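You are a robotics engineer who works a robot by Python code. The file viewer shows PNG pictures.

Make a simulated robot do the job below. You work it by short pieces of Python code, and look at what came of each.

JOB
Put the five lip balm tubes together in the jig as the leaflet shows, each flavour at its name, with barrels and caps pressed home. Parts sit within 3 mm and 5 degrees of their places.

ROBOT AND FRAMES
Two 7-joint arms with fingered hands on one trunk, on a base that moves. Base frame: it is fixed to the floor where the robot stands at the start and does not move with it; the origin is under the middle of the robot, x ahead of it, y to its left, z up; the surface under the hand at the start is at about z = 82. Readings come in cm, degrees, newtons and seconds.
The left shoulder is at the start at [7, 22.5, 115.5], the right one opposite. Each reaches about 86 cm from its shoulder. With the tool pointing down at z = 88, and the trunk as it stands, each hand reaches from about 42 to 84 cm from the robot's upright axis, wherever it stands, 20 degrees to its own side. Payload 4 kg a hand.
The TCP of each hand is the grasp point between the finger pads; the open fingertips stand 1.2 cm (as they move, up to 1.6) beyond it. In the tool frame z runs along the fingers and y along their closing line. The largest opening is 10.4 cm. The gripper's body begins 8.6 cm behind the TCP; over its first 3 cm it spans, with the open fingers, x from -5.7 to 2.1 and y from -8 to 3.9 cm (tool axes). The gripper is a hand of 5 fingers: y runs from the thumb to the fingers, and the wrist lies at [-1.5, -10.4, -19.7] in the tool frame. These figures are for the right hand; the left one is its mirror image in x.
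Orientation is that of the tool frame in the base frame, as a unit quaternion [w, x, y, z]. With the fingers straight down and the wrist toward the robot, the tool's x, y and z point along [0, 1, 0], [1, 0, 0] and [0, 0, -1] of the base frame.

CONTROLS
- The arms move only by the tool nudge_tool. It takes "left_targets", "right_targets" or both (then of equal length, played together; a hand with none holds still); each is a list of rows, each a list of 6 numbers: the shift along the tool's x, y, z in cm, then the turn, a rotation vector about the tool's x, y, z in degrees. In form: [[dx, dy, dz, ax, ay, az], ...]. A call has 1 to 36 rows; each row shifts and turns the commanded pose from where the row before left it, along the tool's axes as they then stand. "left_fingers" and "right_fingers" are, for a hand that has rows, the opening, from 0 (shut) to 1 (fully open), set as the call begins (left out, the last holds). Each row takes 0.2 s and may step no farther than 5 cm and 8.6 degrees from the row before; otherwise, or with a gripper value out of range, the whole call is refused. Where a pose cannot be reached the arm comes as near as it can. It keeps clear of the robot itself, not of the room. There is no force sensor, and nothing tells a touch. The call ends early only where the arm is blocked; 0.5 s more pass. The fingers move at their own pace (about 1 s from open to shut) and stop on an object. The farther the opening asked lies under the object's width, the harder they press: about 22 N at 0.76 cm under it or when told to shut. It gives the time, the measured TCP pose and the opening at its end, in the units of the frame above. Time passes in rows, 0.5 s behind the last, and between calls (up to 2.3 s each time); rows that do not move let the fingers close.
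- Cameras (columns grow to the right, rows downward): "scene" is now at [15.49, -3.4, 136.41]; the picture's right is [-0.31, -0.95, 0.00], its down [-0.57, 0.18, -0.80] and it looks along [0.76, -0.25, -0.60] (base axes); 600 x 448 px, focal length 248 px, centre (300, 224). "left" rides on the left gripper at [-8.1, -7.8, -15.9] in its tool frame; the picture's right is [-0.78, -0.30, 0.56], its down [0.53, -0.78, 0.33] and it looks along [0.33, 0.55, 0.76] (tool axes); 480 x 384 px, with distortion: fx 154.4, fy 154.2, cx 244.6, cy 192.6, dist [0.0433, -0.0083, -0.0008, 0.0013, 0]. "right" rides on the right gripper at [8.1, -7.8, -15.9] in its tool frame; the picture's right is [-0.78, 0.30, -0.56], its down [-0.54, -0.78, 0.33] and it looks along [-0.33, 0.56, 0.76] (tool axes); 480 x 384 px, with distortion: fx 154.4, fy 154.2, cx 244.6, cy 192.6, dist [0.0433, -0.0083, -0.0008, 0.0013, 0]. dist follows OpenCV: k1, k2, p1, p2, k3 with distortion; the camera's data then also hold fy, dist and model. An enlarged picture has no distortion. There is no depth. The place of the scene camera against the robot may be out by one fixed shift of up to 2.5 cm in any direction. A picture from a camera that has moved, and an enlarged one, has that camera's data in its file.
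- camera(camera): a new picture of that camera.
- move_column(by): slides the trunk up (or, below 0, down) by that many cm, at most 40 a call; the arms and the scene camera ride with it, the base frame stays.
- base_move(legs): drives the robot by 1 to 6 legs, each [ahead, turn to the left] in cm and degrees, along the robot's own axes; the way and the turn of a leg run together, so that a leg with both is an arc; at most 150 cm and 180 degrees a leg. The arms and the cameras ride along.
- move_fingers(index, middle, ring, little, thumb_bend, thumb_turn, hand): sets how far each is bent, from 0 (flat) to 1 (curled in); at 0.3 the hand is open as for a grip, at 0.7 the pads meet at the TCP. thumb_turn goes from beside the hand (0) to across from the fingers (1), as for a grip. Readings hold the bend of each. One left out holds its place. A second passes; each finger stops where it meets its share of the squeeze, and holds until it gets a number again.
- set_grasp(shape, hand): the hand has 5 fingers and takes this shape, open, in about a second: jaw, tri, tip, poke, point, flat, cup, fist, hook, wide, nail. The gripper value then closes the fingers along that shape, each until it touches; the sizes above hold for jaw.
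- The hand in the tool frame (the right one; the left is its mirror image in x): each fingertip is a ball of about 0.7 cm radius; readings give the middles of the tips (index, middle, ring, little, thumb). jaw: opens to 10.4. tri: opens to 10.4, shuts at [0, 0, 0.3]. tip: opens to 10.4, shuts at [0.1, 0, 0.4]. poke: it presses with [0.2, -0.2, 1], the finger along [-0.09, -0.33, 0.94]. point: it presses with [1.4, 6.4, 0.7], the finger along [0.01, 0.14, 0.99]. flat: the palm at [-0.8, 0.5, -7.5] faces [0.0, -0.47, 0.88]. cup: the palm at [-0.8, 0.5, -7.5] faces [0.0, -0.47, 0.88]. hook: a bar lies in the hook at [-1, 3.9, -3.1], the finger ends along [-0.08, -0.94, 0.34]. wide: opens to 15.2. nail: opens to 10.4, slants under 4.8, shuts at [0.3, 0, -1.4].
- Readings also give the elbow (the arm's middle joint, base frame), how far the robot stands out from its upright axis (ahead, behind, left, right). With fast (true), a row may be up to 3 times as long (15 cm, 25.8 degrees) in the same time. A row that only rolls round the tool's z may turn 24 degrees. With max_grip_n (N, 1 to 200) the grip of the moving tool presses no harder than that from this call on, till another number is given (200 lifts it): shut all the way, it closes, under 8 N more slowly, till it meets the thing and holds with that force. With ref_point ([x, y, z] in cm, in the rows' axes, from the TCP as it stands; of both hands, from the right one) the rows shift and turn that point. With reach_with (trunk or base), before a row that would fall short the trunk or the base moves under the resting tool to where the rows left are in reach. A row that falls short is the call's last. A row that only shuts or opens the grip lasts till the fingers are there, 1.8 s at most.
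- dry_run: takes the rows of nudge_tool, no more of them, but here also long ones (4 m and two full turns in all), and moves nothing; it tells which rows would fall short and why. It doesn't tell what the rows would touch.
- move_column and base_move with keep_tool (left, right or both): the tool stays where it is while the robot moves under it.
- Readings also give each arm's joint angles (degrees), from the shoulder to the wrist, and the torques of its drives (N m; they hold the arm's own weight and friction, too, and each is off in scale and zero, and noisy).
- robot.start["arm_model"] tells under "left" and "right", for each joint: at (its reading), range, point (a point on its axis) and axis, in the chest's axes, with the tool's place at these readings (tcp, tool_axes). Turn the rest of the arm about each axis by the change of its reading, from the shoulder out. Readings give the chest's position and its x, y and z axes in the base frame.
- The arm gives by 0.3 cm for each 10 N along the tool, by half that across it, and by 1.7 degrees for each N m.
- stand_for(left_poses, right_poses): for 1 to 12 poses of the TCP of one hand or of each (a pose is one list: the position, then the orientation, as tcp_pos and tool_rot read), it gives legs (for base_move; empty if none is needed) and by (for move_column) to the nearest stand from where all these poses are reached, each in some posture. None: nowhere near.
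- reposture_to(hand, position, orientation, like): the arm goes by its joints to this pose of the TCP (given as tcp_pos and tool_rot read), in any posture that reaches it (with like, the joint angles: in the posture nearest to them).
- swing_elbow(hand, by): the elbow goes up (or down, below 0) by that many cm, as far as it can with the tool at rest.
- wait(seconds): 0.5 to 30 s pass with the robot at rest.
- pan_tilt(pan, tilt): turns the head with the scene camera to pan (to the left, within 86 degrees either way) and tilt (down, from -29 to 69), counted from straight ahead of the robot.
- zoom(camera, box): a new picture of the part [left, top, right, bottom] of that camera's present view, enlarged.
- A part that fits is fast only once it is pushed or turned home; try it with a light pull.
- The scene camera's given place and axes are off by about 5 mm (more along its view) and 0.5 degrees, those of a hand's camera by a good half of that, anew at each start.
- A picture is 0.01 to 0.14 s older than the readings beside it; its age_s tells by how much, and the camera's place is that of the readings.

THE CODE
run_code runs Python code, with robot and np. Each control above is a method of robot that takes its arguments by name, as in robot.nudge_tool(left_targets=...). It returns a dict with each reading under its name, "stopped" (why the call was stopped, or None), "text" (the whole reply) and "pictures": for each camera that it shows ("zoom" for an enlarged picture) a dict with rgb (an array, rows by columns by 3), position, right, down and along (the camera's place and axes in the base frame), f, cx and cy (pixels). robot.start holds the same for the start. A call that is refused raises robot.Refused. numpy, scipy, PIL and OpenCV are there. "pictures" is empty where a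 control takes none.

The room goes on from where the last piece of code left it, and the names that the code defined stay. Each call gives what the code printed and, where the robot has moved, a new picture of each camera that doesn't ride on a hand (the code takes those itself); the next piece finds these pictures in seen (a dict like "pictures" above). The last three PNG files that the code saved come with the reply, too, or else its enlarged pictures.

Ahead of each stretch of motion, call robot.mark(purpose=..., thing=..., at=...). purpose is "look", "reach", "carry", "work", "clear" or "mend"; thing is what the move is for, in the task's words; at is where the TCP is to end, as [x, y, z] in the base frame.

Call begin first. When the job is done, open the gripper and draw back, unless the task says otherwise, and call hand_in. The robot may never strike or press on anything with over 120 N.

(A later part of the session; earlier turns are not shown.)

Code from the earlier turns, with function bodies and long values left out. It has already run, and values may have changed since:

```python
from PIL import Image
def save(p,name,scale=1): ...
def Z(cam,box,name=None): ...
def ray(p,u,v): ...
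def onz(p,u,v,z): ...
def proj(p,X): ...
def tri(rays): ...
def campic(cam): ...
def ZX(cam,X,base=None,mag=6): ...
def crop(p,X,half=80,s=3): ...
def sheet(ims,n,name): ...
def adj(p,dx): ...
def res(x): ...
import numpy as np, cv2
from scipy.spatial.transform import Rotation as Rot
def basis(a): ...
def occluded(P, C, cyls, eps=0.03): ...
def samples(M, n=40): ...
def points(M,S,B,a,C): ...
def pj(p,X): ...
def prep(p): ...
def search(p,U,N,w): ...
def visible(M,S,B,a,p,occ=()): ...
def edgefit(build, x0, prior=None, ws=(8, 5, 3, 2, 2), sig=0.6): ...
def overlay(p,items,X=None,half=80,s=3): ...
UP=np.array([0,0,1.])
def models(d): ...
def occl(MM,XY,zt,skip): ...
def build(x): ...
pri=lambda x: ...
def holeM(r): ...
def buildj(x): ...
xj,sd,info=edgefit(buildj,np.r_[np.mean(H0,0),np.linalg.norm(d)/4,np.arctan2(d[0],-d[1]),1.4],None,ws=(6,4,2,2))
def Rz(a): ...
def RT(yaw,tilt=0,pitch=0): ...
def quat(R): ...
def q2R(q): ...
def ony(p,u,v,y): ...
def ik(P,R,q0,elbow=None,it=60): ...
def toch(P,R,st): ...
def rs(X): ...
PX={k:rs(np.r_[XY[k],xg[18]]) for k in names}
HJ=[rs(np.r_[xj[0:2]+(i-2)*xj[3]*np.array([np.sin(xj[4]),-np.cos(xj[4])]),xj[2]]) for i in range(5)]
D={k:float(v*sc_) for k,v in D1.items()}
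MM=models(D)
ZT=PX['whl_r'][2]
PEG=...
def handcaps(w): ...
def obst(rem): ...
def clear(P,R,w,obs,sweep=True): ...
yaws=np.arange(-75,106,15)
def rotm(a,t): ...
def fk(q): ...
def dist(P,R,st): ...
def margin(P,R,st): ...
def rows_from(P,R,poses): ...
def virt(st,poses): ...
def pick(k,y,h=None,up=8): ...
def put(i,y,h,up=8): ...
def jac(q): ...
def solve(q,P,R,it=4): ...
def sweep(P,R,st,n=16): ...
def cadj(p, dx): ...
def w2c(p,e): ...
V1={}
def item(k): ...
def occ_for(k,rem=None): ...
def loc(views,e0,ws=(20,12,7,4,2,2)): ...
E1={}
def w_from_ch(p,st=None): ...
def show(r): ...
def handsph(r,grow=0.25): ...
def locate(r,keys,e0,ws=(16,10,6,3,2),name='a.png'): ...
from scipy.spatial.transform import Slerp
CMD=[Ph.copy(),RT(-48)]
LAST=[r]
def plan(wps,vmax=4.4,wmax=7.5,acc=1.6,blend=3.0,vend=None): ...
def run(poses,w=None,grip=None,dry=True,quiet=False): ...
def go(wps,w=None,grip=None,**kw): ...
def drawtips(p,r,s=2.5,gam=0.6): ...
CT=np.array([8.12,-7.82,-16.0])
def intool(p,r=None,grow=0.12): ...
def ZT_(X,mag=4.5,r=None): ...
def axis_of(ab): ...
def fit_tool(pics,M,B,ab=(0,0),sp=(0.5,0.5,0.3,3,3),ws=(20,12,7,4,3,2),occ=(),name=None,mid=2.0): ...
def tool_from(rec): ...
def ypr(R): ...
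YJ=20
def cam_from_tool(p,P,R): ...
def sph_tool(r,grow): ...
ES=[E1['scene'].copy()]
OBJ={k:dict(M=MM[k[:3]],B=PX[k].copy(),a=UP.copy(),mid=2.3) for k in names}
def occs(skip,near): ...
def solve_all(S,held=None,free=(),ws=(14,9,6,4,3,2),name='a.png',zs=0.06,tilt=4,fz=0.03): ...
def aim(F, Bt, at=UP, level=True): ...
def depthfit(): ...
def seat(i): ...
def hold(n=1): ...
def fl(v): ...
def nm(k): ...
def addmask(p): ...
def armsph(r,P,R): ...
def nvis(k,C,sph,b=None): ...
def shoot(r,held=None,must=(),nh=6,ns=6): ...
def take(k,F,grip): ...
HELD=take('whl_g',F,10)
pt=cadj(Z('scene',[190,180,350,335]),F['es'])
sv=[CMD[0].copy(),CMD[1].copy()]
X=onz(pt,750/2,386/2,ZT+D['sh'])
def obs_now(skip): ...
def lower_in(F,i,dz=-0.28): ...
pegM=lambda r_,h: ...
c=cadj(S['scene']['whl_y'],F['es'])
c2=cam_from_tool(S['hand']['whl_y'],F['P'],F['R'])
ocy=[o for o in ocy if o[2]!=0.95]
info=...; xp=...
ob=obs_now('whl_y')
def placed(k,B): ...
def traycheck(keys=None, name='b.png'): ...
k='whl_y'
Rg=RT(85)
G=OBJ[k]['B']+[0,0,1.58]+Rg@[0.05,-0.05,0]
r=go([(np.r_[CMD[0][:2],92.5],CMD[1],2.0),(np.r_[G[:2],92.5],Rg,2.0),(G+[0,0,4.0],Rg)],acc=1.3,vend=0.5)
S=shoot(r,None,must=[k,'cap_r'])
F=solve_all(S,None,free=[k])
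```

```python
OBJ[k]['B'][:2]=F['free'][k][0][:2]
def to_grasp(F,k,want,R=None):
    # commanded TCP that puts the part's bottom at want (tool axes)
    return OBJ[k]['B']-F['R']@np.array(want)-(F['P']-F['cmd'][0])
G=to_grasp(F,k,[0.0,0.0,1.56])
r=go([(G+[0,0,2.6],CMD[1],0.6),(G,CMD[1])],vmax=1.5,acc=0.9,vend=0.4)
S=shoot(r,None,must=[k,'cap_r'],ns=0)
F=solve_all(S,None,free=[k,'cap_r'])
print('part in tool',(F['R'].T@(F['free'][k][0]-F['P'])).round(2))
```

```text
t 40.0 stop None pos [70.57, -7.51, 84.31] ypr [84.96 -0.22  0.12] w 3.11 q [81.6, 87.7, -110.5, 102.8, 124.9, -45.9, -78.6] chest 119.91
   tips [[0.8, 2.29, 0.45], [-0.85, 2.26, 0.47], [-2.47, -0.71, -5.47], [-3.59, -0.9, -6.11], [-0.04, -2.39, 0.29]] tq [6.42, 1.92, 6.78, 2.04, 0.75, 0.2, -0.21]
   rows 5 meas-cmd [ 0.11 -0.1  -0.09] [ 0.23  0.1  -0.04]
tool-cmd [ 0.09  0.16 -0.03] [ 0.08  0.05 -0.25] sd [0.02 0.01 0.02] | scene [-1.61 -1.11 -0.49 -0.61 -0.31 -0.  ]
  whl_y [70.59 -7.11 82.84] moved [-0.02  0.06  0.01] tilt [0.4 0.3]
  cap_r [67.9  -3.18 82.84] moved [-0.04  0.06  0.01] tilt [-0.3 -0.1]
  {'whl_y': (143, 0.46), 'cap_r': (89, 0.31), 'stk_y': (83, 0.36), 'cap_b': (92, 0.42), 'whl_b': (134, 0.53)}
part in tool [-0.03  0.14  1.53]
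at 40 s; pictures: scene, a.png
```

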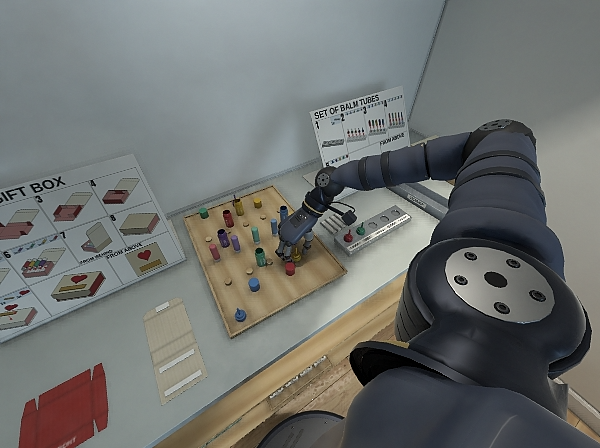

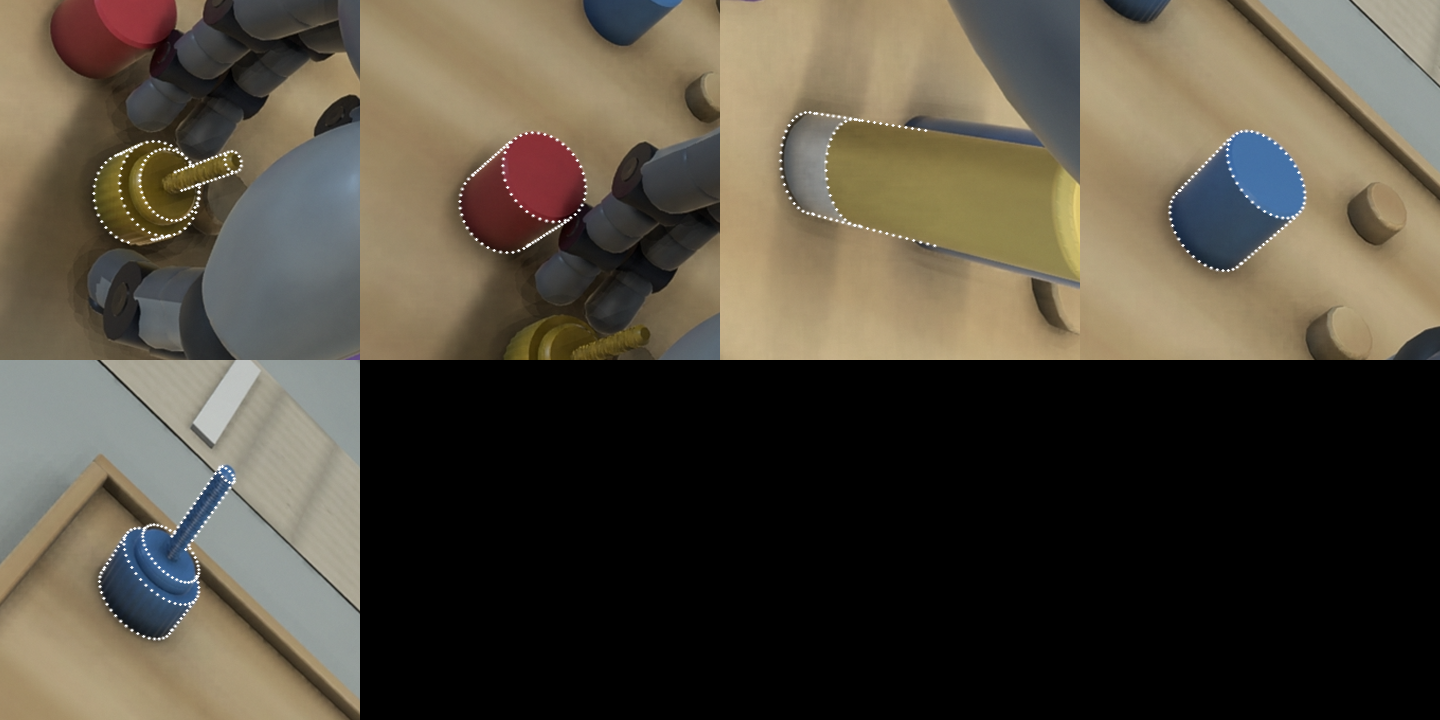

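```python
def carry_wheel(k,i,F,zt_=92.5,zj=92.0):
    global HELD,r,S
    HELD=take(k,F,10)
    robot.mark(purpose='carry',thing=nm(k),at=fl(seat(i)+[0,0,1.6]))
    T=HJ[i]+[-0.1,0.05,HELD['B'][2]+0.6]
    r=go([(np.r_[CMD[0][:2],zt_],CMD[1],2.0),(np.r_[T[:2],zj],RT(YJ),2.2),(T,RT(YJ))],acc=1.3,vend=0.4)
    prev='whl_'+'rgypb'[i-1]
    S=shoot(r,HELD,must=[prev,'h%d'%i])
    F=solve_all(S,HELD,free=[prev],fz=0.05,zs=0.06)
    OBJ[prev]['B']=F['free'][prev][0]; HELD['B'],HELD['ab']=F['Bt'],F['ab']
    print('off',(F['B']-HJ[i]).round(2),'prev off',(OBJ[prev]['B']-HJ[i-1]).round(2))
    return F
F=carry_wheel('whl_y',2,F)
```

```text
t 41.3 stop None pos [70.56, -7.54, 84.35] ypr [84.96 -0.23  0.01] w 1.66 q [81.6, 87.8, -110.5, 102.8, 124.9, -46.0, -78.7] chest 119.91
   tips [[0.99, 1.38, 0.49], [-0.81, 1.7, 0.41], [-2.58, -0.71, -5.95], [-3.63, -0.8, -6.62], [0.0, -1.85, 0.28]] tq [6.39, 1.48, 6.87, 2.42, 0.61, 0.26, -0.09]
   rows 1 meas-cmd [ 0.1  -0.13 -0.05] [ 0.23 -0.01 -0.04]
t 45.0 stop None pos [65.37, -32.87, 86.13] ypr [19.79  0.12 -0.23] w 1.65 q [91.8, 120.6, -116.0, 96.9, 113.9, -35.6, -46.0] chest 119.93
   tips [[0.92, 1.41, 0.49], [-0.84, 1.64, 0.36], [-2.47, -0.4, -6.56], [-3.69, -0.62, -7.13], [0.04, -1.91, 0.26]] tq [-0.71, -0.41, 7.58, 2.04, 0.37, 0.57, -0.15]
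   rows 15 meas-cmd [ 0.01 -0.06 -0.2 ] [-0.25  0.04 -0.21]
tool-cmd [ 0.2  -0.06 -0.19] [-0.29 -0.05 -0.2 ] sd [0.01 0.01 0.01] | scene [-1.6  -1.09 -0.44 -0.59 -0.33  0.03]
held in tool [-0.11 -0.1   1.48] [0.8 0.5] sd [0.02 0.02 0.03 0.34 0.38] world [ 65.51 -33.01  84.67] tilt [0.2 1.3]
  whl_g [ 65.92 -27.81  83.69] moved [ 0.12  0.05 -0.03] tilt [0.1 0.1]
  {'h2': (13, 0.79), 'whl_g': (145, 0.39), 'whl_r': (143, 0.57), 'h4': (40, 0.22), 'stk_y': (149, 0.37), 'cap_p': (91, 0.6), 'HELD': (89, 0.35), 'sh2': (19, 0.35), 'swhl_g': (138, 0.31), 'swhl_r': (147, 0.25), 'sstk_y': (158, 0.43), 'scap_p': (92, 0.23), 'sbar_b': (193, 0.33), 'sHELD': (100, 0.4)}
off [ 0.04 -0.16  0.47] prev off [ 0.12  0.05 -0.5 ]
at 45 s; pictures: scene, a.png
```

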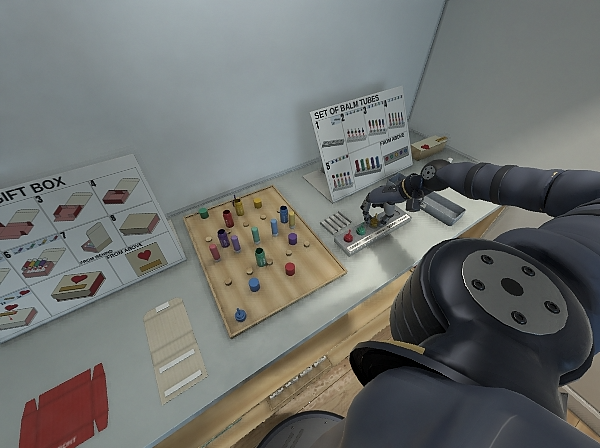

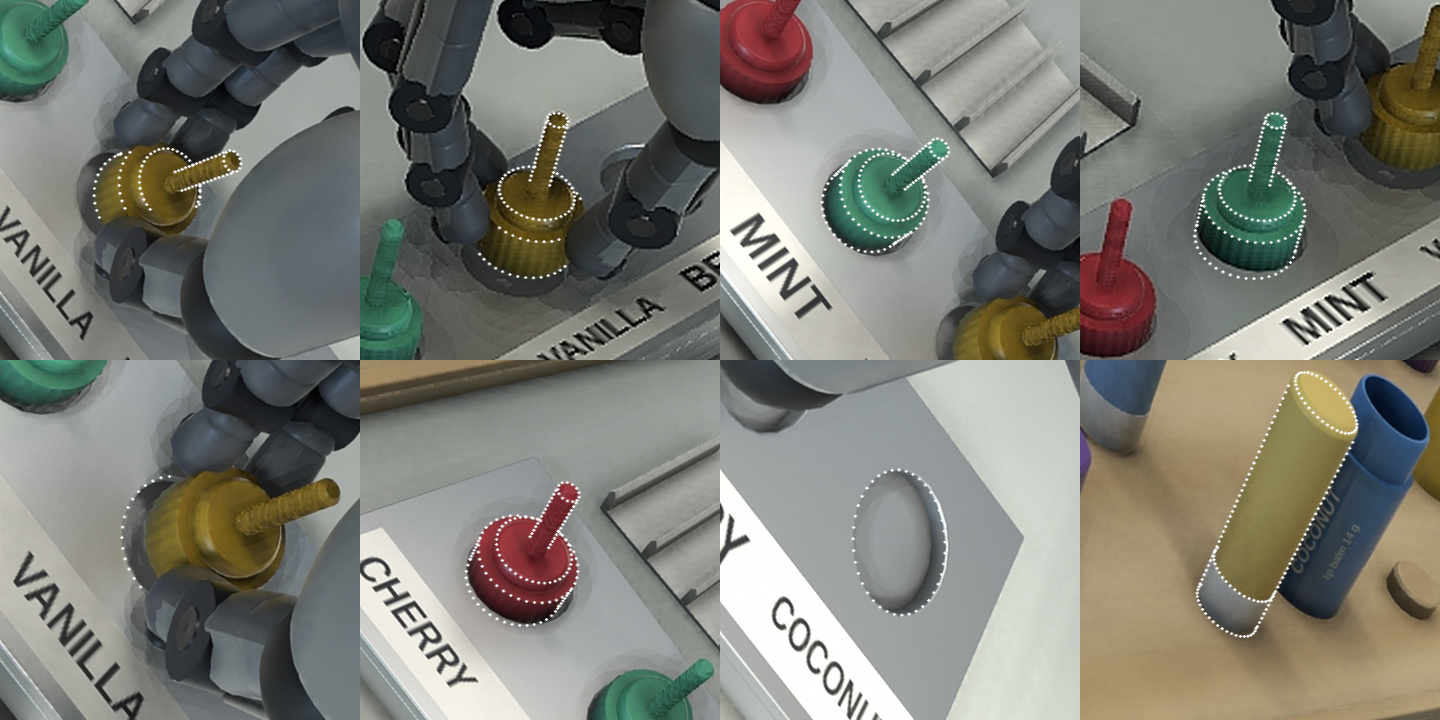

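```python
def seat_wheel(i,F):
    global r,S
    r=lower_in(F,i)
    S=shoot(r,HELD,must=['whl_'+'rgypb'[i-1]])
    F=solve_all(S,HELD,zs=0.05,ws=(8,5,3,2))
    print('off',(F['B']-HJ[i]).round(2)); return F
F=seat_wheel(2,F)
traycheck()
for h in (0.5,0.8):
    print(h,[onz(pt,u/2,v/2,ZT+h).round(1) for u,v in [(104,210),(612,28),(1035,520),(385,885)]])
bl_,br_=onz(pt,104/2,210/2,ZT+0.6),onz(pt,612/2,28/2,ZT+0.6); nrm=np.array([np.cos(xj[4]),np.sin(xj[4]),0])
print('rim gap',[(k_,round((bl_-OBJ[k_]['B'])@nrm,2),round((br_-OBJ[k_]['B'])@nrm,2)) for k_ in ('whl_p','cap_g')])
ob=obs_now('whl_p')
print([(y,round(clear(PX['whl_p']+[0,0,1.55],RT(y),3.5,ob),2)) for y in range(25,70,5)])
for y in (35,45,55):
    G=PX['whl_p']+[0,0,1.55]
    print(y,robot.dry_run(right_targets=rows_from(CMD[0],CMD[1],[(np.r_[CMD[0][:2],93],CMD[1]),(np.r_[G[:2],93],RT(y)),(G,RT(y))]))['text'].split('\n')[0])
```

```text
t 46.2 stop None pos [65.38, -32.76, 85.48] ypr [19.79 -0.51  1.06] w 1.65 q [93.8, 120.6, -118.1, 95.9, 116.0, -35.7, -48.3] chest 119.93
   tips [[0.92, 1.41, 0.49], [-0.84, 1.64, 0.36], [-2.47, -0.4, -6.56], [-3.69, -0.62, -7.13], [0.04, -1.91, 0.26]] tq [-0.46, -1.35, 6.91, 1.81, 0.56, 0.52, -0.14]
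   rows 4 meas-cmd [ 0.06 -0.08 -0.1 ] [-0.09  0.03 -0.21]
tool-cmd [ 0.19  0.   -0.04] [-0.15 -0.26 -0.15] sd [0.01 0.   0.01] | scene [-1.58 -1.07 -0.46 -0.58 -0.34  0.04]
held in tool [-0.09 -0.11  1.46] [1.1 0.6] sd [0.02 0.02 0.03 0.32 0.36] world [ 65.44 -32.78  84.08] tilt [-0.3  0.1]
  {'whl_g': (147, 0.38), 'whl_r': (145, 0.53), 'h4': (40, 0.19), 'stk_y': (146, 0.42), 'cap_p': (91, 0.49), 'bar_b': (143, 0.33), 'HELD': (86, 0.31), 'swhl_g': (140, 0.31), 'sh2': (12, 0.16), 'swhl_r': (143, 0.26), 'sstk_y': (160, 0.4), 'scap_p': (92, 0.21), 'sbar_b': (192, 0.32), 'sHELD': (101, 0.37)}
off [-0.02  0.08 -0.12]
tray check: 17 seen, doubtful: [('stk_p', (162, 0.72), 162)] hidden: []
0.5 [array([105. ,  12.5,  83.3]), array([101.8, -19. ,  83.3]), array([ 59. , -14.9,  83.3]), array([62.1, 16.4, 83.3])]
0.8 [array([104.6,  12.5,  83.6]), array([101.4, -18.8,  83.6]), array([ 58.9, -14.7,  83.6]), array([61.9, 16.4, 83.6])]
rim gap [('whl_p', np.float64(3.06), np.float64(1.97)), ('cap_g', np.float64(2.24), np.float64(1.15))]
[(25, np.float64(0.32)), (30, np.float64(0.58)), (35, np.float64(0.84)), (40, np.float64(1.1)), (45, np.float64(1.36)), (50, np.float64(1.62)), (55, np.float64(1.87)), (60, np.float64(2.12)), (65, np.float64(2.36))]
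35 every row is in reach
45 every row is in reach
55 every row is in reach
at 46 s; pictures: scene, a.png
```

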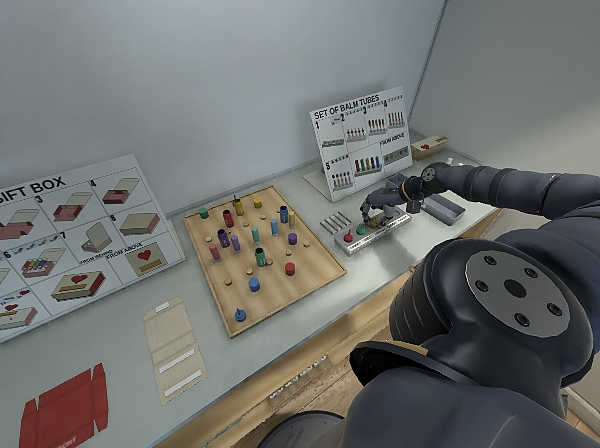

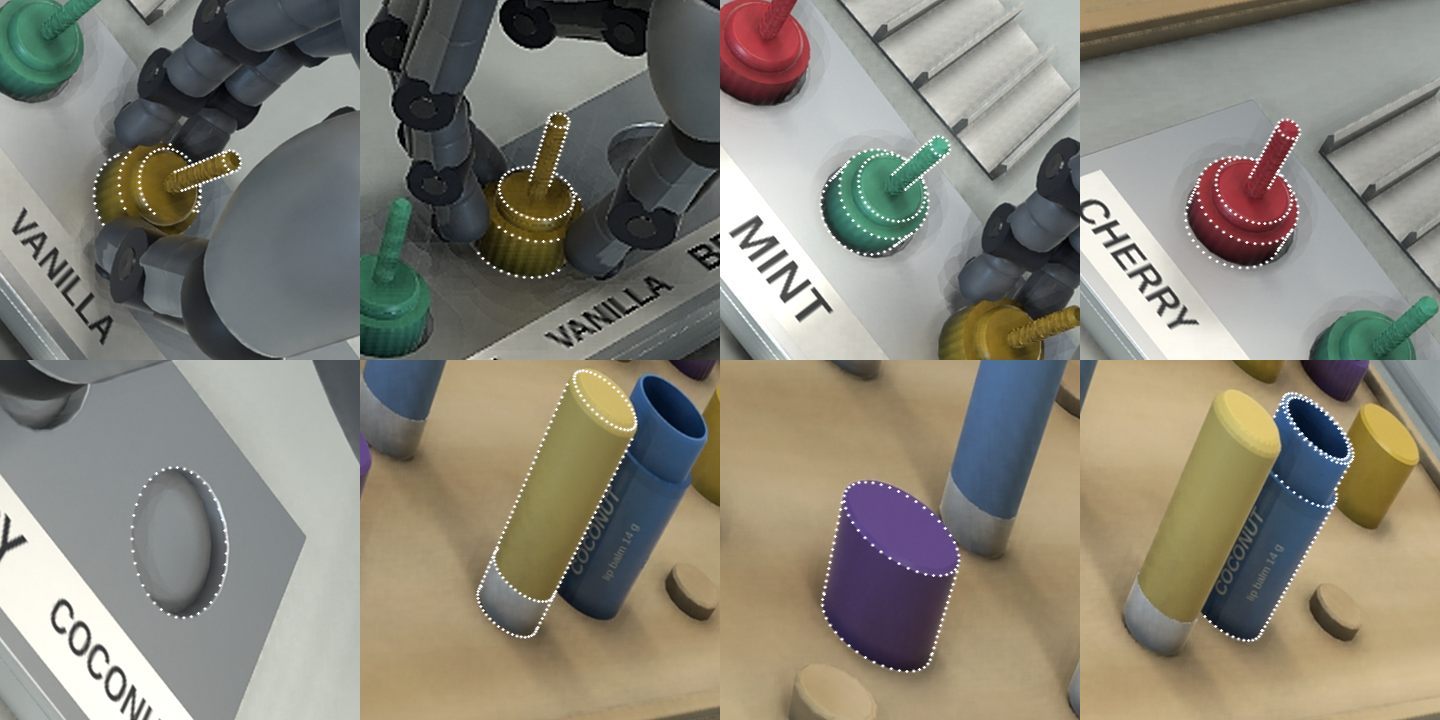

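```python
sb=cadj(campic('scene'),F['es'])
pa=cadj(ZX('scene',np.r_[103,2,ZT],sb),F['es'])
def mark(im,p,X,s,col=(255,0,0)):
    for q in pj(p,np.atleast_2d(X)): cv2.circle(im,(int((q[0]+.5)*s),int((q[1]+.5)*s)),2,col,-1)
ty=np.radians(-5.7); tn=np.array([np.cos(ty),np.sin(ty),0]); tt=np.array([-np.sin(ty),np.cos(ty),0])
im=cv2.resize(pa['rgb'],None,fx=2,fy=2,interpolation=cv2.INTER_CUBIC)
for g,h,col in [(2.0,0,(255,0,0)),(2.0,0.6,(0,255,0))]:
    mark(im,pa,[PX['whl_p']+tn*g+tt*t+[0,0,h] for t in np.arange(-14,17,1.)],2,col)
Image.fromarray(im).save('a.png')
p=V1['whl_p','right']; p=cadj(p,E1['right'])
im=cv2.resize(p['rgb'],None,fx=2,fy=2,interpolation=cv2.INTER_CUBIC)
for g,h,col in [(2.0,0,(255,0,0)),(2.0,0.6,(0,255,0))]:
    mark(im,p,[PX['whl_p']+tn*g+tt*t+[0,0,h] for t in np.arange(-14,17,1.)],2,col)
Image.fromarray(im).save('b.png'); pb=p
```

```text
at 46 s; pictures: a.png, b.png
```

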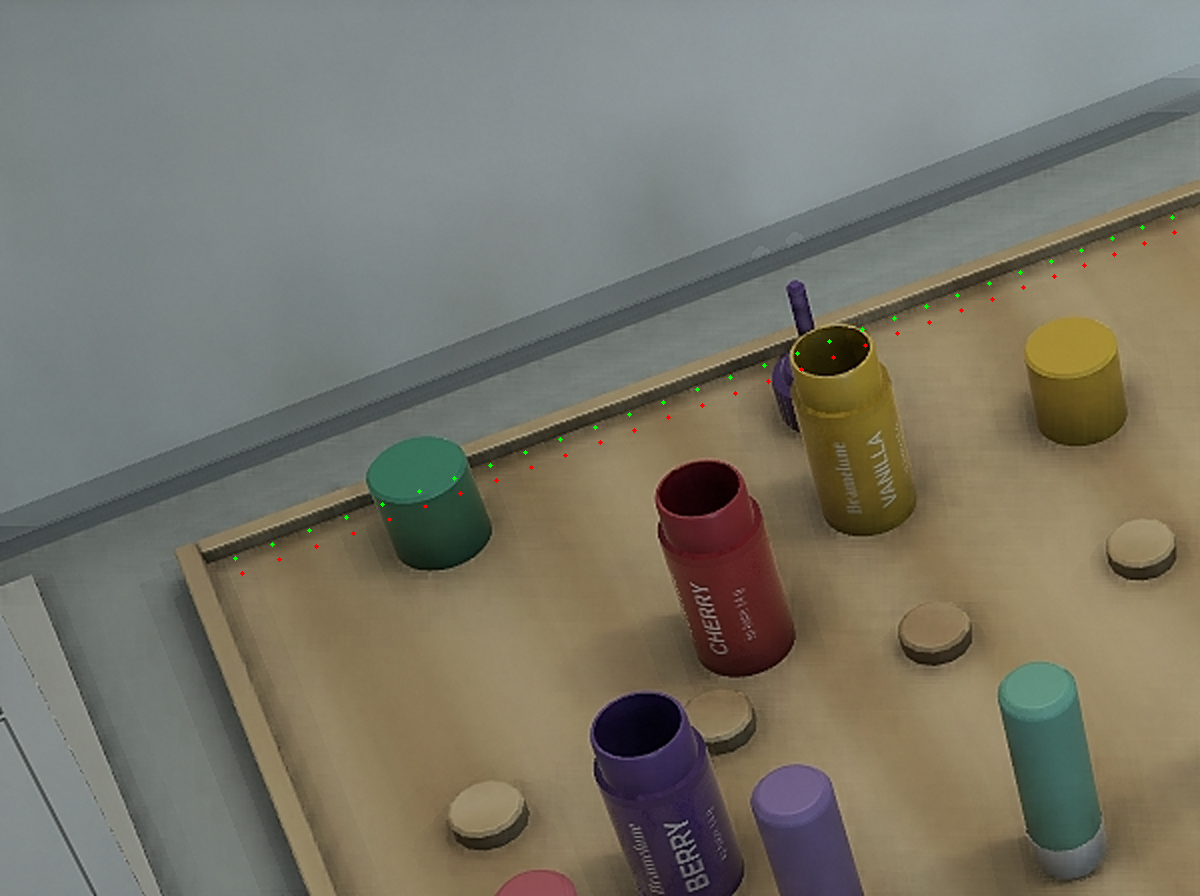

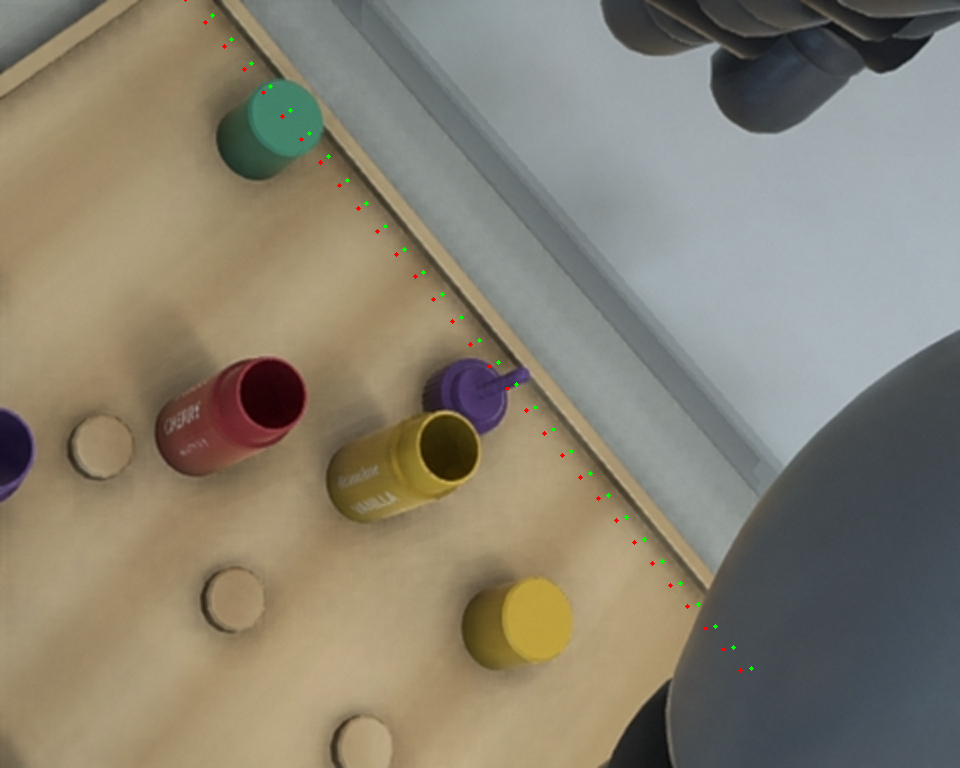

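```python
r=run([(CMD[0]-[0,0,0.2],CMD[1])],quiet=True)
placed('whl_y',seat(2)); del OBJ['h2']
def reach(k,yaw,zb,w,zup=93.0,zover=93.0,prev=None,stop=0.0,wrel=None,off=(0,0),via=None):
    global r,S
    robot.mark(purpose='clear',thing=nm(prev),at=fl(np.r_[CMD[0][:2],zup]))
    r=run(hold(1),w=wrel or w,dry=False,quiet=True)
    Rg=RT(yaw); G=OBJ[k]['B']+[-0.12,-0.06,zb+0.03]+Rg@[off[0],off[1],0]
    robot.mark(purpose='reach',thing=nm(k),at=fl(G))
    r=go([(np.r_[CMD[0][:2],zup],CMD[1],1.8)]+(via or [])+[(np.r_[G[:2],zover],Rg,1.8),(G+[0,0,stop],Rg)],w=(w if wrel else None),acc=1.3,vend=0.45)
    return look_pick(k)
def look_pick(k,ns=5):
    global S
    S=shoot(LAST[0],None,must=[k],ns=ns)
    F=solve_all(S,None,free=[k]); OBJ[k]['B'][:2]=F['free'][k][0][:2]
    print('part in tool',(F['R'].T@(OBJ[k]['B']-F['P'])).round(2)); return F
F=reach('whl_p',45,1.55,3.6,prev='whl_y')
```

```text
t 52.4 stop None pos [100.61, -3.87, 84.19] ypr [44.82 -0.04 -0.11] w 3.44 q [73.9, 42.9, -92.3, 34.8, 125.3, -46.5, -54.7] chest 120.24
   tips [[0.67, 2.47, 0.41], [-0.86, 2.52, 0.39], [-2.51, -0.73, -5.5], [-3.66, -0.78, -6.14], [-0.04, -2.59, 0.28]] tq [16.52, 2.94, 4.94, 1.17, 0.6, 0.58, -0.14]
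   rows 18 meas-cmd [ 0.06  0.05 -0.22] [-0.04 -0.11 -0.18]
tool-cmd [ 0.21  0.24 -0.11] [ 0.12  0.04 -0.07] sd [0.   0.   0.01] | scene [-1.58 -1.19 -0.48 -0.66 -0.34 -0.03]
  whl_p [100.66  -3.85  82.85] moved [-0.02  0.01  0.01] tilt [ 0.4 -0. ]
  {'whl_p': (109, 0.45), 'bar_y': (177, 1.05), 'cap_y': (90, 0.44), 'bar_r': (173, 0.91), 'cap_g': (91, 0.48), 'bar_p': (122, 0.81), 'swhl_p': (66, 0.29), 'sbar_y': (195, 0.47), 'scap_y': (92, 0.34), 'sbar_r': (194, 0.52), 'scap_g': (93, 0.27)}
part in tool [-0.05 -0.2   1.47]
at 52 s; pictures: scene, a.png
```

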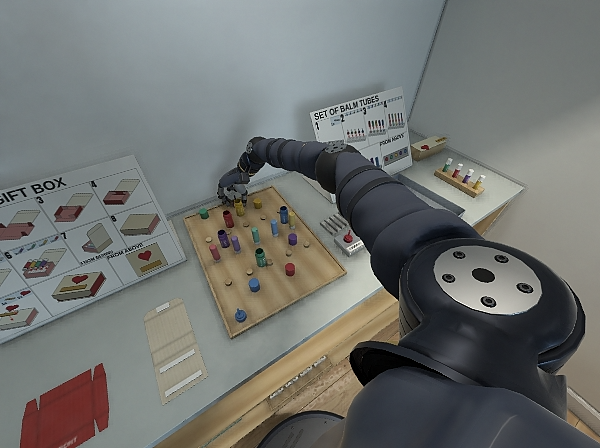

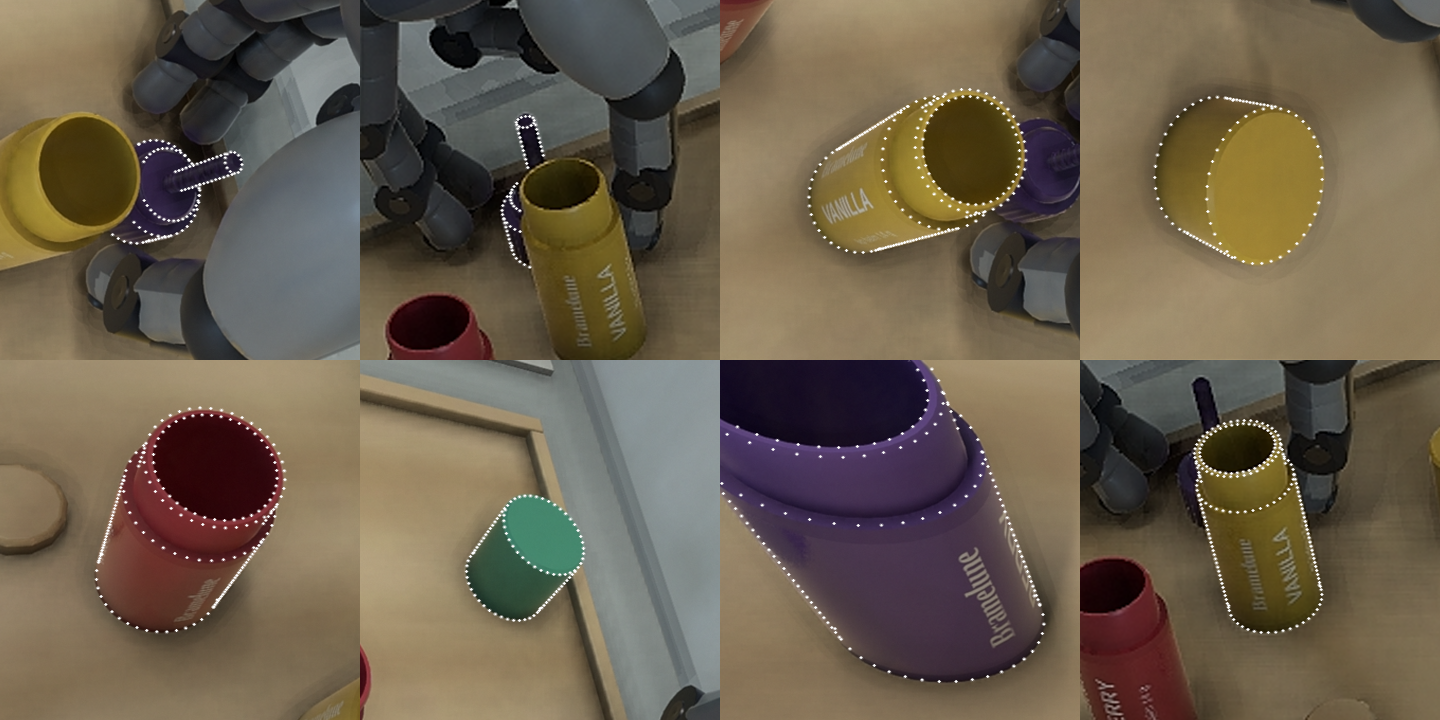

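```python
CLOSE=[(k_,cam_from_tool(p,F['P'],F['R']),occs(k_,OBJ[k_]['B'])) for k_,p in S['hand'].items() if k_ in('bar_y','bar_r','bar_p','cap_y')]
F=carry_wheel('whl_p',3,F,zt_=93.3,zj=92.8)
```

```text
t 53.5 stop None pos [100.61, -3.87, 84.18] ypr [44.82  0.04  0.11] w 1.89 q [73.9, 42.9, -92.3, 34.8, 125.2, -46.5, -54.6] chest 120.26
   tips [[0.87, 1.65, 0.4], [-0.93, 1.77, 0.37], [-2.46, -0.69, -5.6], [-3.66, -0.78, -6.14], [0.0, -1.7, 0.3]] tq [16.1, 2.55, 5.45, 1.18, 0.54, 0.56, -0.16]
   rows 1 meas-cmd [ 0.06  0.05 -0.23] [ 0.04  0.11 -0.18]
t 57.5 stop None pos [65.09, -37.82, 86.22] ypr [20.11 -0.25  0.04] w 1.99 q [93.6, 119.4, -115.2, 86.4, 123.1, -42.0, -57.7] chest 119.45
   tips [[0.87, 1.65, 0.4], [-0.93, 1.77, 0.37], [-2.48, -0.38, -6.52], [-3.64, -0.52, -6.92], [0.15, -1.56, 0.31]] tq [-1.11, -0.69, 7.58, 1.7, 0.46, 0.61, -0.09]
   rows 18 meas-cmd [ 0.06 -0.03 -0.04] [ 0.12 -0.23  0.11]
tool-cmd [0.28 0.06 0.07] [ 0.08 -0.29  0.06] sd [0.01 0.01 0.02] | scene [-1.55 -1.13 -0.49 -0.62 -0.36  0.04]
held in tool [-0.07  0.13  1.4 ] [-1.   1.7] sd [0.02 0.03 0.04 0.34 0.41] world [ 65.47 -37.76  84.93] tilt [ 1.6 -0.5]
  whl_y [ 65.57 -32.81  83.69] moved [ 0.11  0.04 -0.03] tilt [ 0.1 -0. ]
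  {'h3': (13, 1.28), 'whl_y': (145, 0.44), 'whl_g': (147, 0.44), 'whl_r': (139, 0.58), 'stk_y': (148, 0.54), 'cap_p': (88, 0.44), 'HELD': (93, 0.39), 'sh3': (19, 0.2), 'swhl_y': (137, 0.31), 'swhl_g': (139, 0.36), 'swhl_r': (139, 0.31), 'sstk_y': (158, 0.4), 'scap_p': (92, 0.26), 'sHELD': (95, 0.25)}
off [0.34 0.09 0.74] prev off [ 0.11  0.04 -0.51]
at 58 s; pictures: scene, a.png
```

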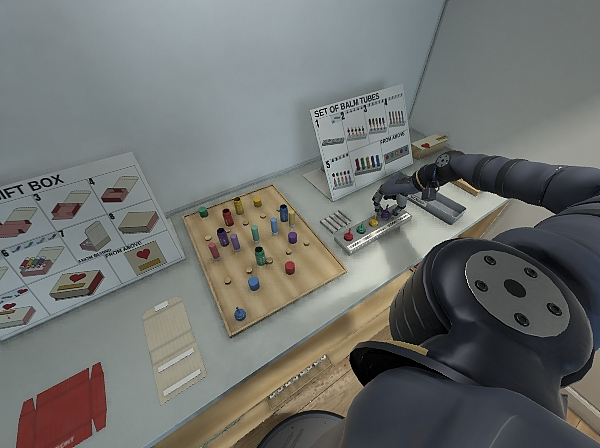

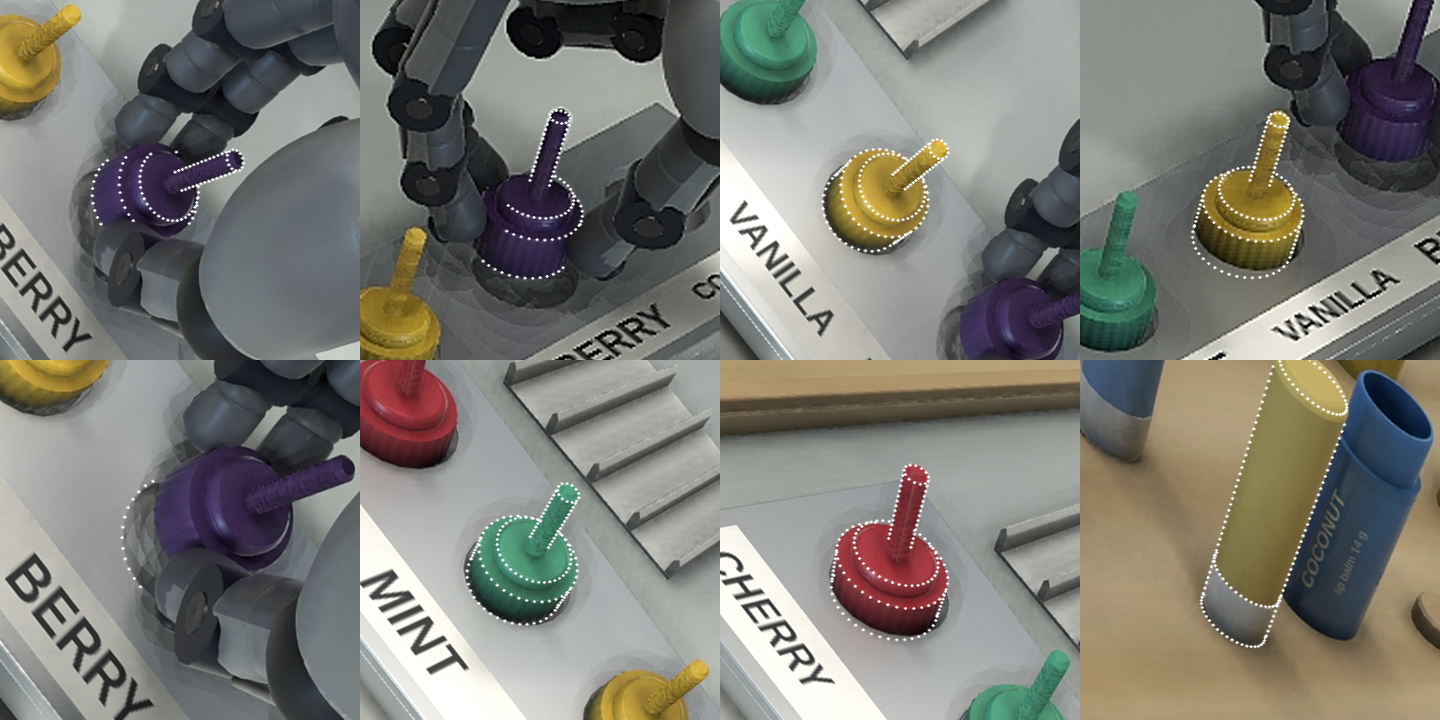

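```python
F=seat_wheel(3,F)
traycheck()
```

```text
t 58.6 stop None pos [64.75, -37.79, 85.32] ypr [19.96 -1.26 -0.8 ] w 1.99 q [95.6, 120.6, -117.9, 86.6, 123.7, -40.2, -60.3] chest 119.45
   tips [[0.87, 1.65, 0.4], [-0.93, 1.77, 0.37], [-2.48, -0.38, -6.52], [-3.64, -0.52, -6.92], [0.02, -1.59, 0.29]] tq [-2.15, -1.45, 6.32, 1.51, 0.35, 0.32, -0.18]
   rows 4 meas-cmd [0.1  0.08 0.08] [ 0.16  0.17 -0.05]
tool-cmd [0.25 0.09 0.11] [ 0.17 -0.04  0.06] sd [0.01 0.   0.02] | scene [-1.58 -1.11 -0.46 -0.61 -0.34  0.04]
held in tool [-0.07  0.18  1.36] [-0.5  1.5] sd [0.02 0.02 0.03 0.36 0.4 ] world [ 65.14 -37.8   83.99] tilt [-0.1  0.3]
  {'whl_y': (146, 0.48), 'whl_g': (146, 0.51), 'whl_r': (130, 0.55), 'stk_y': (143, 0.51), 'cap_p': (85, 0.43), 'bar_b': (147, 0.53), 'HELD': (85, 0.51), 'swhl_y': (138, 0.29), 'swhl_g': (140, 0.3), 'swhl_r': (142, 0.31), 'sstk_y': (157, 0.45), 'scap_p': (92, 0.2), 'sbar_b': (191, 0.34), 'sHELD': (95, 0.36)}
off [ 0.01  0.04 -0.2 ]
tray check: 16 seen, doubtful: [('stk_p', (162, 0.75), 162)] hidden: []
at 59 s; pictures: scene, a.png
```

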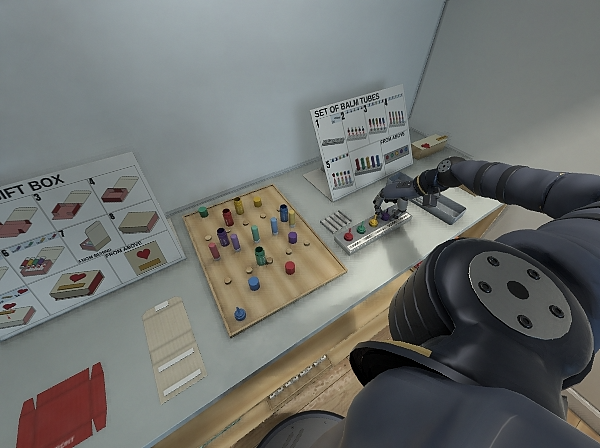

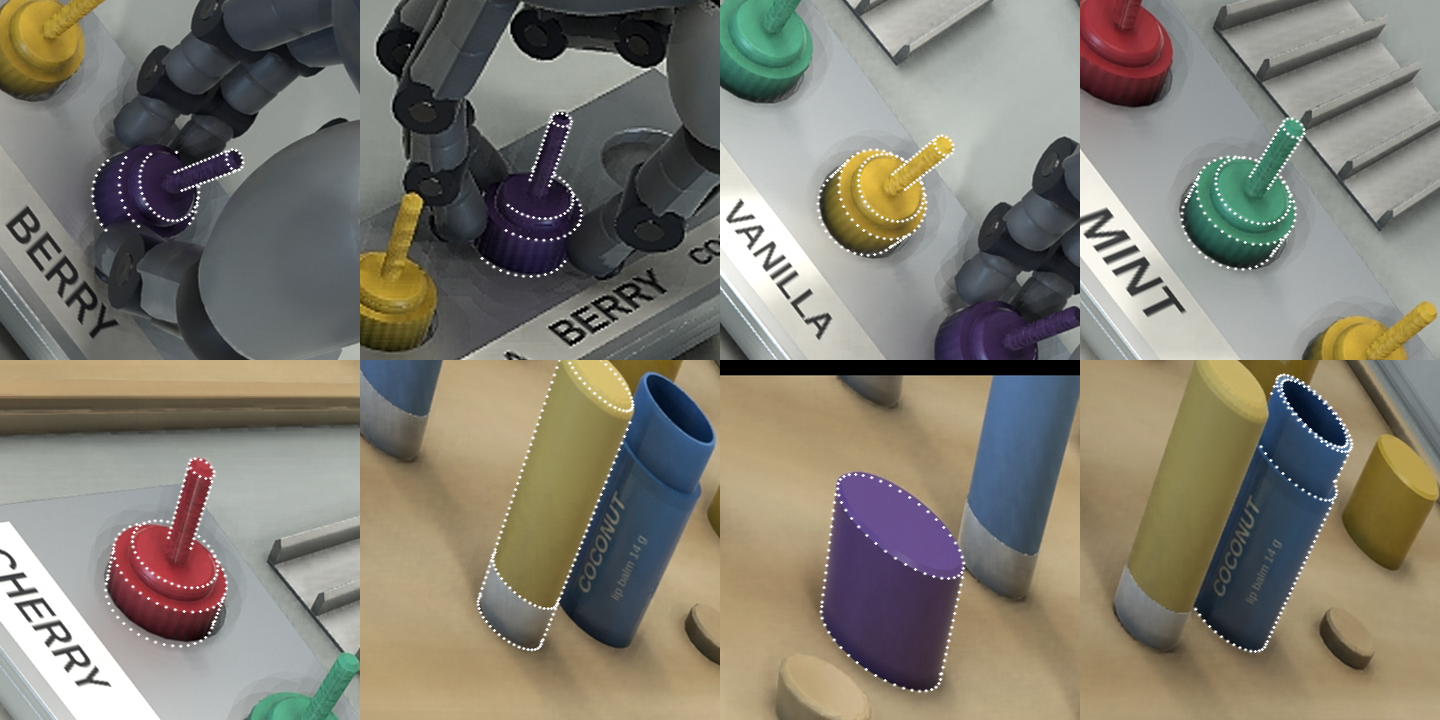

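```python
placed('whl_p',seat(3)); del OBJ['h3']
F=reach('whl_b',50,1.58,3.7,zup=92.5,zover=92.0,prev='whl_p')
```

```text
t 64.3 stop None pos [64.73, 13.26, 84.29] ypr [49.87  0.    0.  ] w 3.76 q [64.1, 67.6, -98.0, 134.3, 30.6, -47.7, 51.3] chest 119.55
   tips [[0.9, 2.6, 0.33], [-0.86, 2.58, 0.23], [-2.45, -0.8, -5.54], [-3.65, -0.79, -6.21], [-0.01, -2.76, 0.28]] tq [8.15, 3.4, 6.14, 4.95, -0.3, 0.63, -0.12]
   rows 19 meas-cmd [ 0.14  0.13 -0.15] [ 0.   -0.   -0.13]
tool-cmd [ 0.09  0.23 -0.11] [ 0.22 -0.02  0.23] sd [0.04 0.02 0.04] | scene [-1.54 -1.16 -0.47 -0.62 -0.36 -0.06]
  whl_b [64.7  13.17 82.83] moved [-0.01 -0.02 -0.01] tilt [ 0.4 -0.3]
  {'whl_b': (149, 0.41), 'cap_r': (79, 0.42), 'swhl_b': (119, 0.54), 'sstk_r': (161, 0.33), 'sstk_p': (156, 0.5), 'sstk_g': (158, 0.41), 'sbar_p': (194, 0.4)}
part in tool [-0.14 -0.13  1.5 ]
at 64 s; pictures: scene, a.png
```

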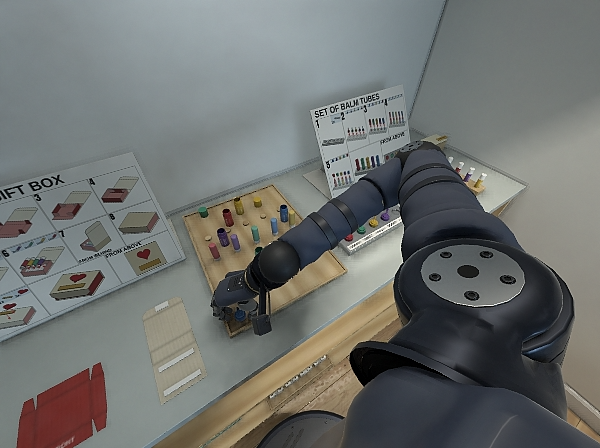

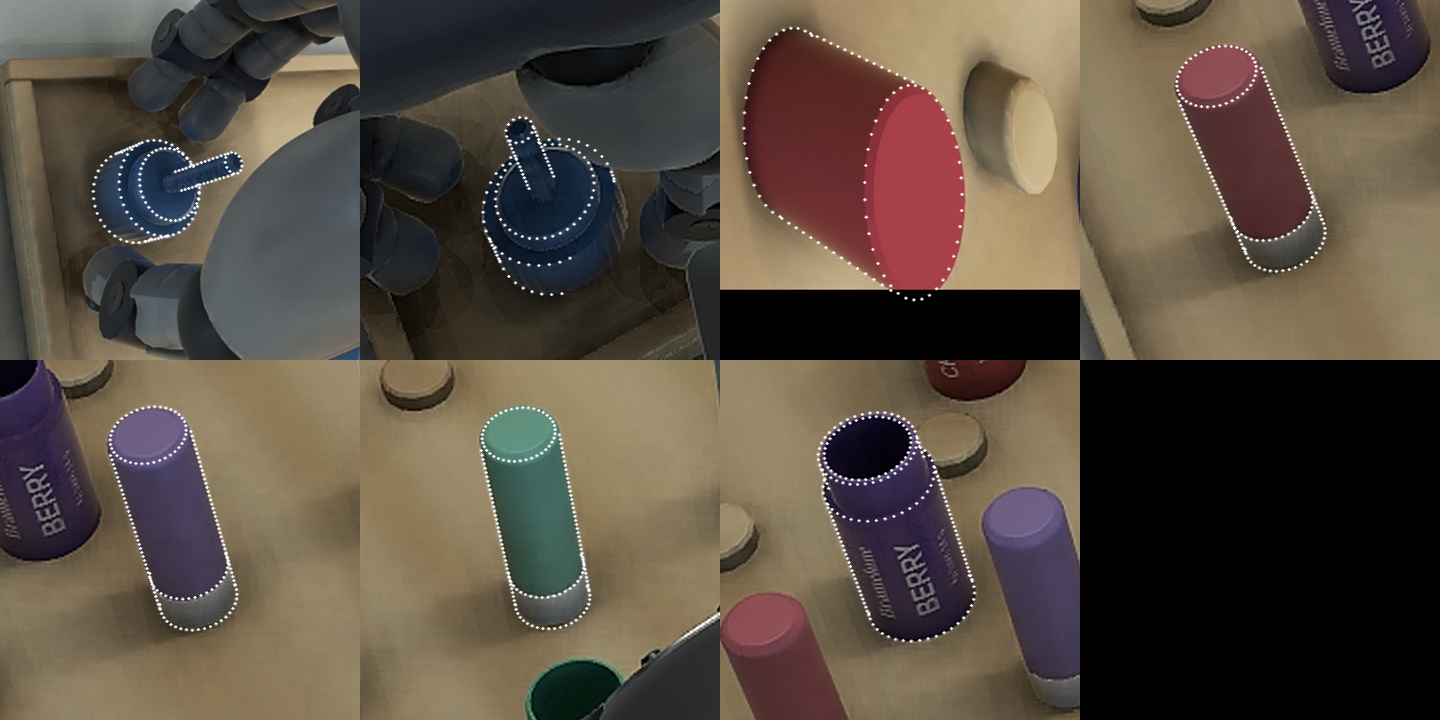

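```python
F=carry_wheel('whl_b',4,F,zt_=92.3,zj=92.8)
```

```text
t 65.6 stop None pos [64.75, 13.22, 84.33] ypr [49.87  0.    0.  ] w 2.01 q [64.1, 67.7, -98.0, 134.4, 30.6, -47.7, 51.3] chest 119.55
   tips [[0.91, 1.5, 0.37], [-0.85, 1.79, 0.22], [-2.44, -0.78, -5.84], [-3.61, -0.86, -6.38], [0.0, -1.73, 0.28]] tq [7.87, 3.18, 5.77, 4.23, -0.32, 0.6, -0.16]
   rows 1 meas-cmd [ 0.16  0.09 -0.11] [ 0.   -0.   -0.13]
t 70.1 stop None pos [64.61, -42.79, 86.28] ypr [20.2  0.   0. ] w 1.92 q [95.6, 115.7, -118.8, 72.8, 132.9, -46.9, -70.1] chest 120.45
   tips [[0.95, 1.48, 0.44], [-0.87, 1.66, 0.34], [-2.46, -0.46, -6.51], [-3.7, -0.58, -7.02], [-0.07, -1.73, 0.3]] tq [-1.29, -1.06, 6.88, 1.4, 0.53, 0.49, -0.1]
   rows 20 meas-cmd [-0.09 -0.01 -0.01] [ 0.  -0.   0.2]
tool-cmd [ 0.11 -0.05 -0.02] [ 0.08 -0.12  0.18] sd [0.02 0.01 0.02] | scene [-1.58 -1.16 -0.51 -0.63 -0.35  0.09]
held in tool [-0.15 -0.01  1.47] [0.3 1.3] sd [0.02 0.03 0.04 0.35 0.39] world [ 64.85 -42.98  84.8 ] tilt [1.  0.7]
  whl_p [ 65.18 -37.81  83.67] moved [ 0.05  0.03 -0.05] tilt [ 0.  -0.1]
  {'h4': (16, 0.41), 'whl_p': (148, 0.52), 'whl_y': (149, 0.52), 'whl_g': (140, 0.38), 'whl_r': (120, 0.44), 'HELD': (87, 0.34), 'sh4': (20, 0.15), 'swhl_p': (130, 0.34), 'swhl_y': (137, 0.2), 'swhl_g': (141, 0.35), 'swhl_r': (140, 0.23), 'sstk_y': (159, 0.48), 'sHELD': (99, 0.38)}
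off [ 0.06 -0.15  0.61] prev off [ 0.05  0.03 -0.52]
at 70 s; pictures: scene, a.png
```

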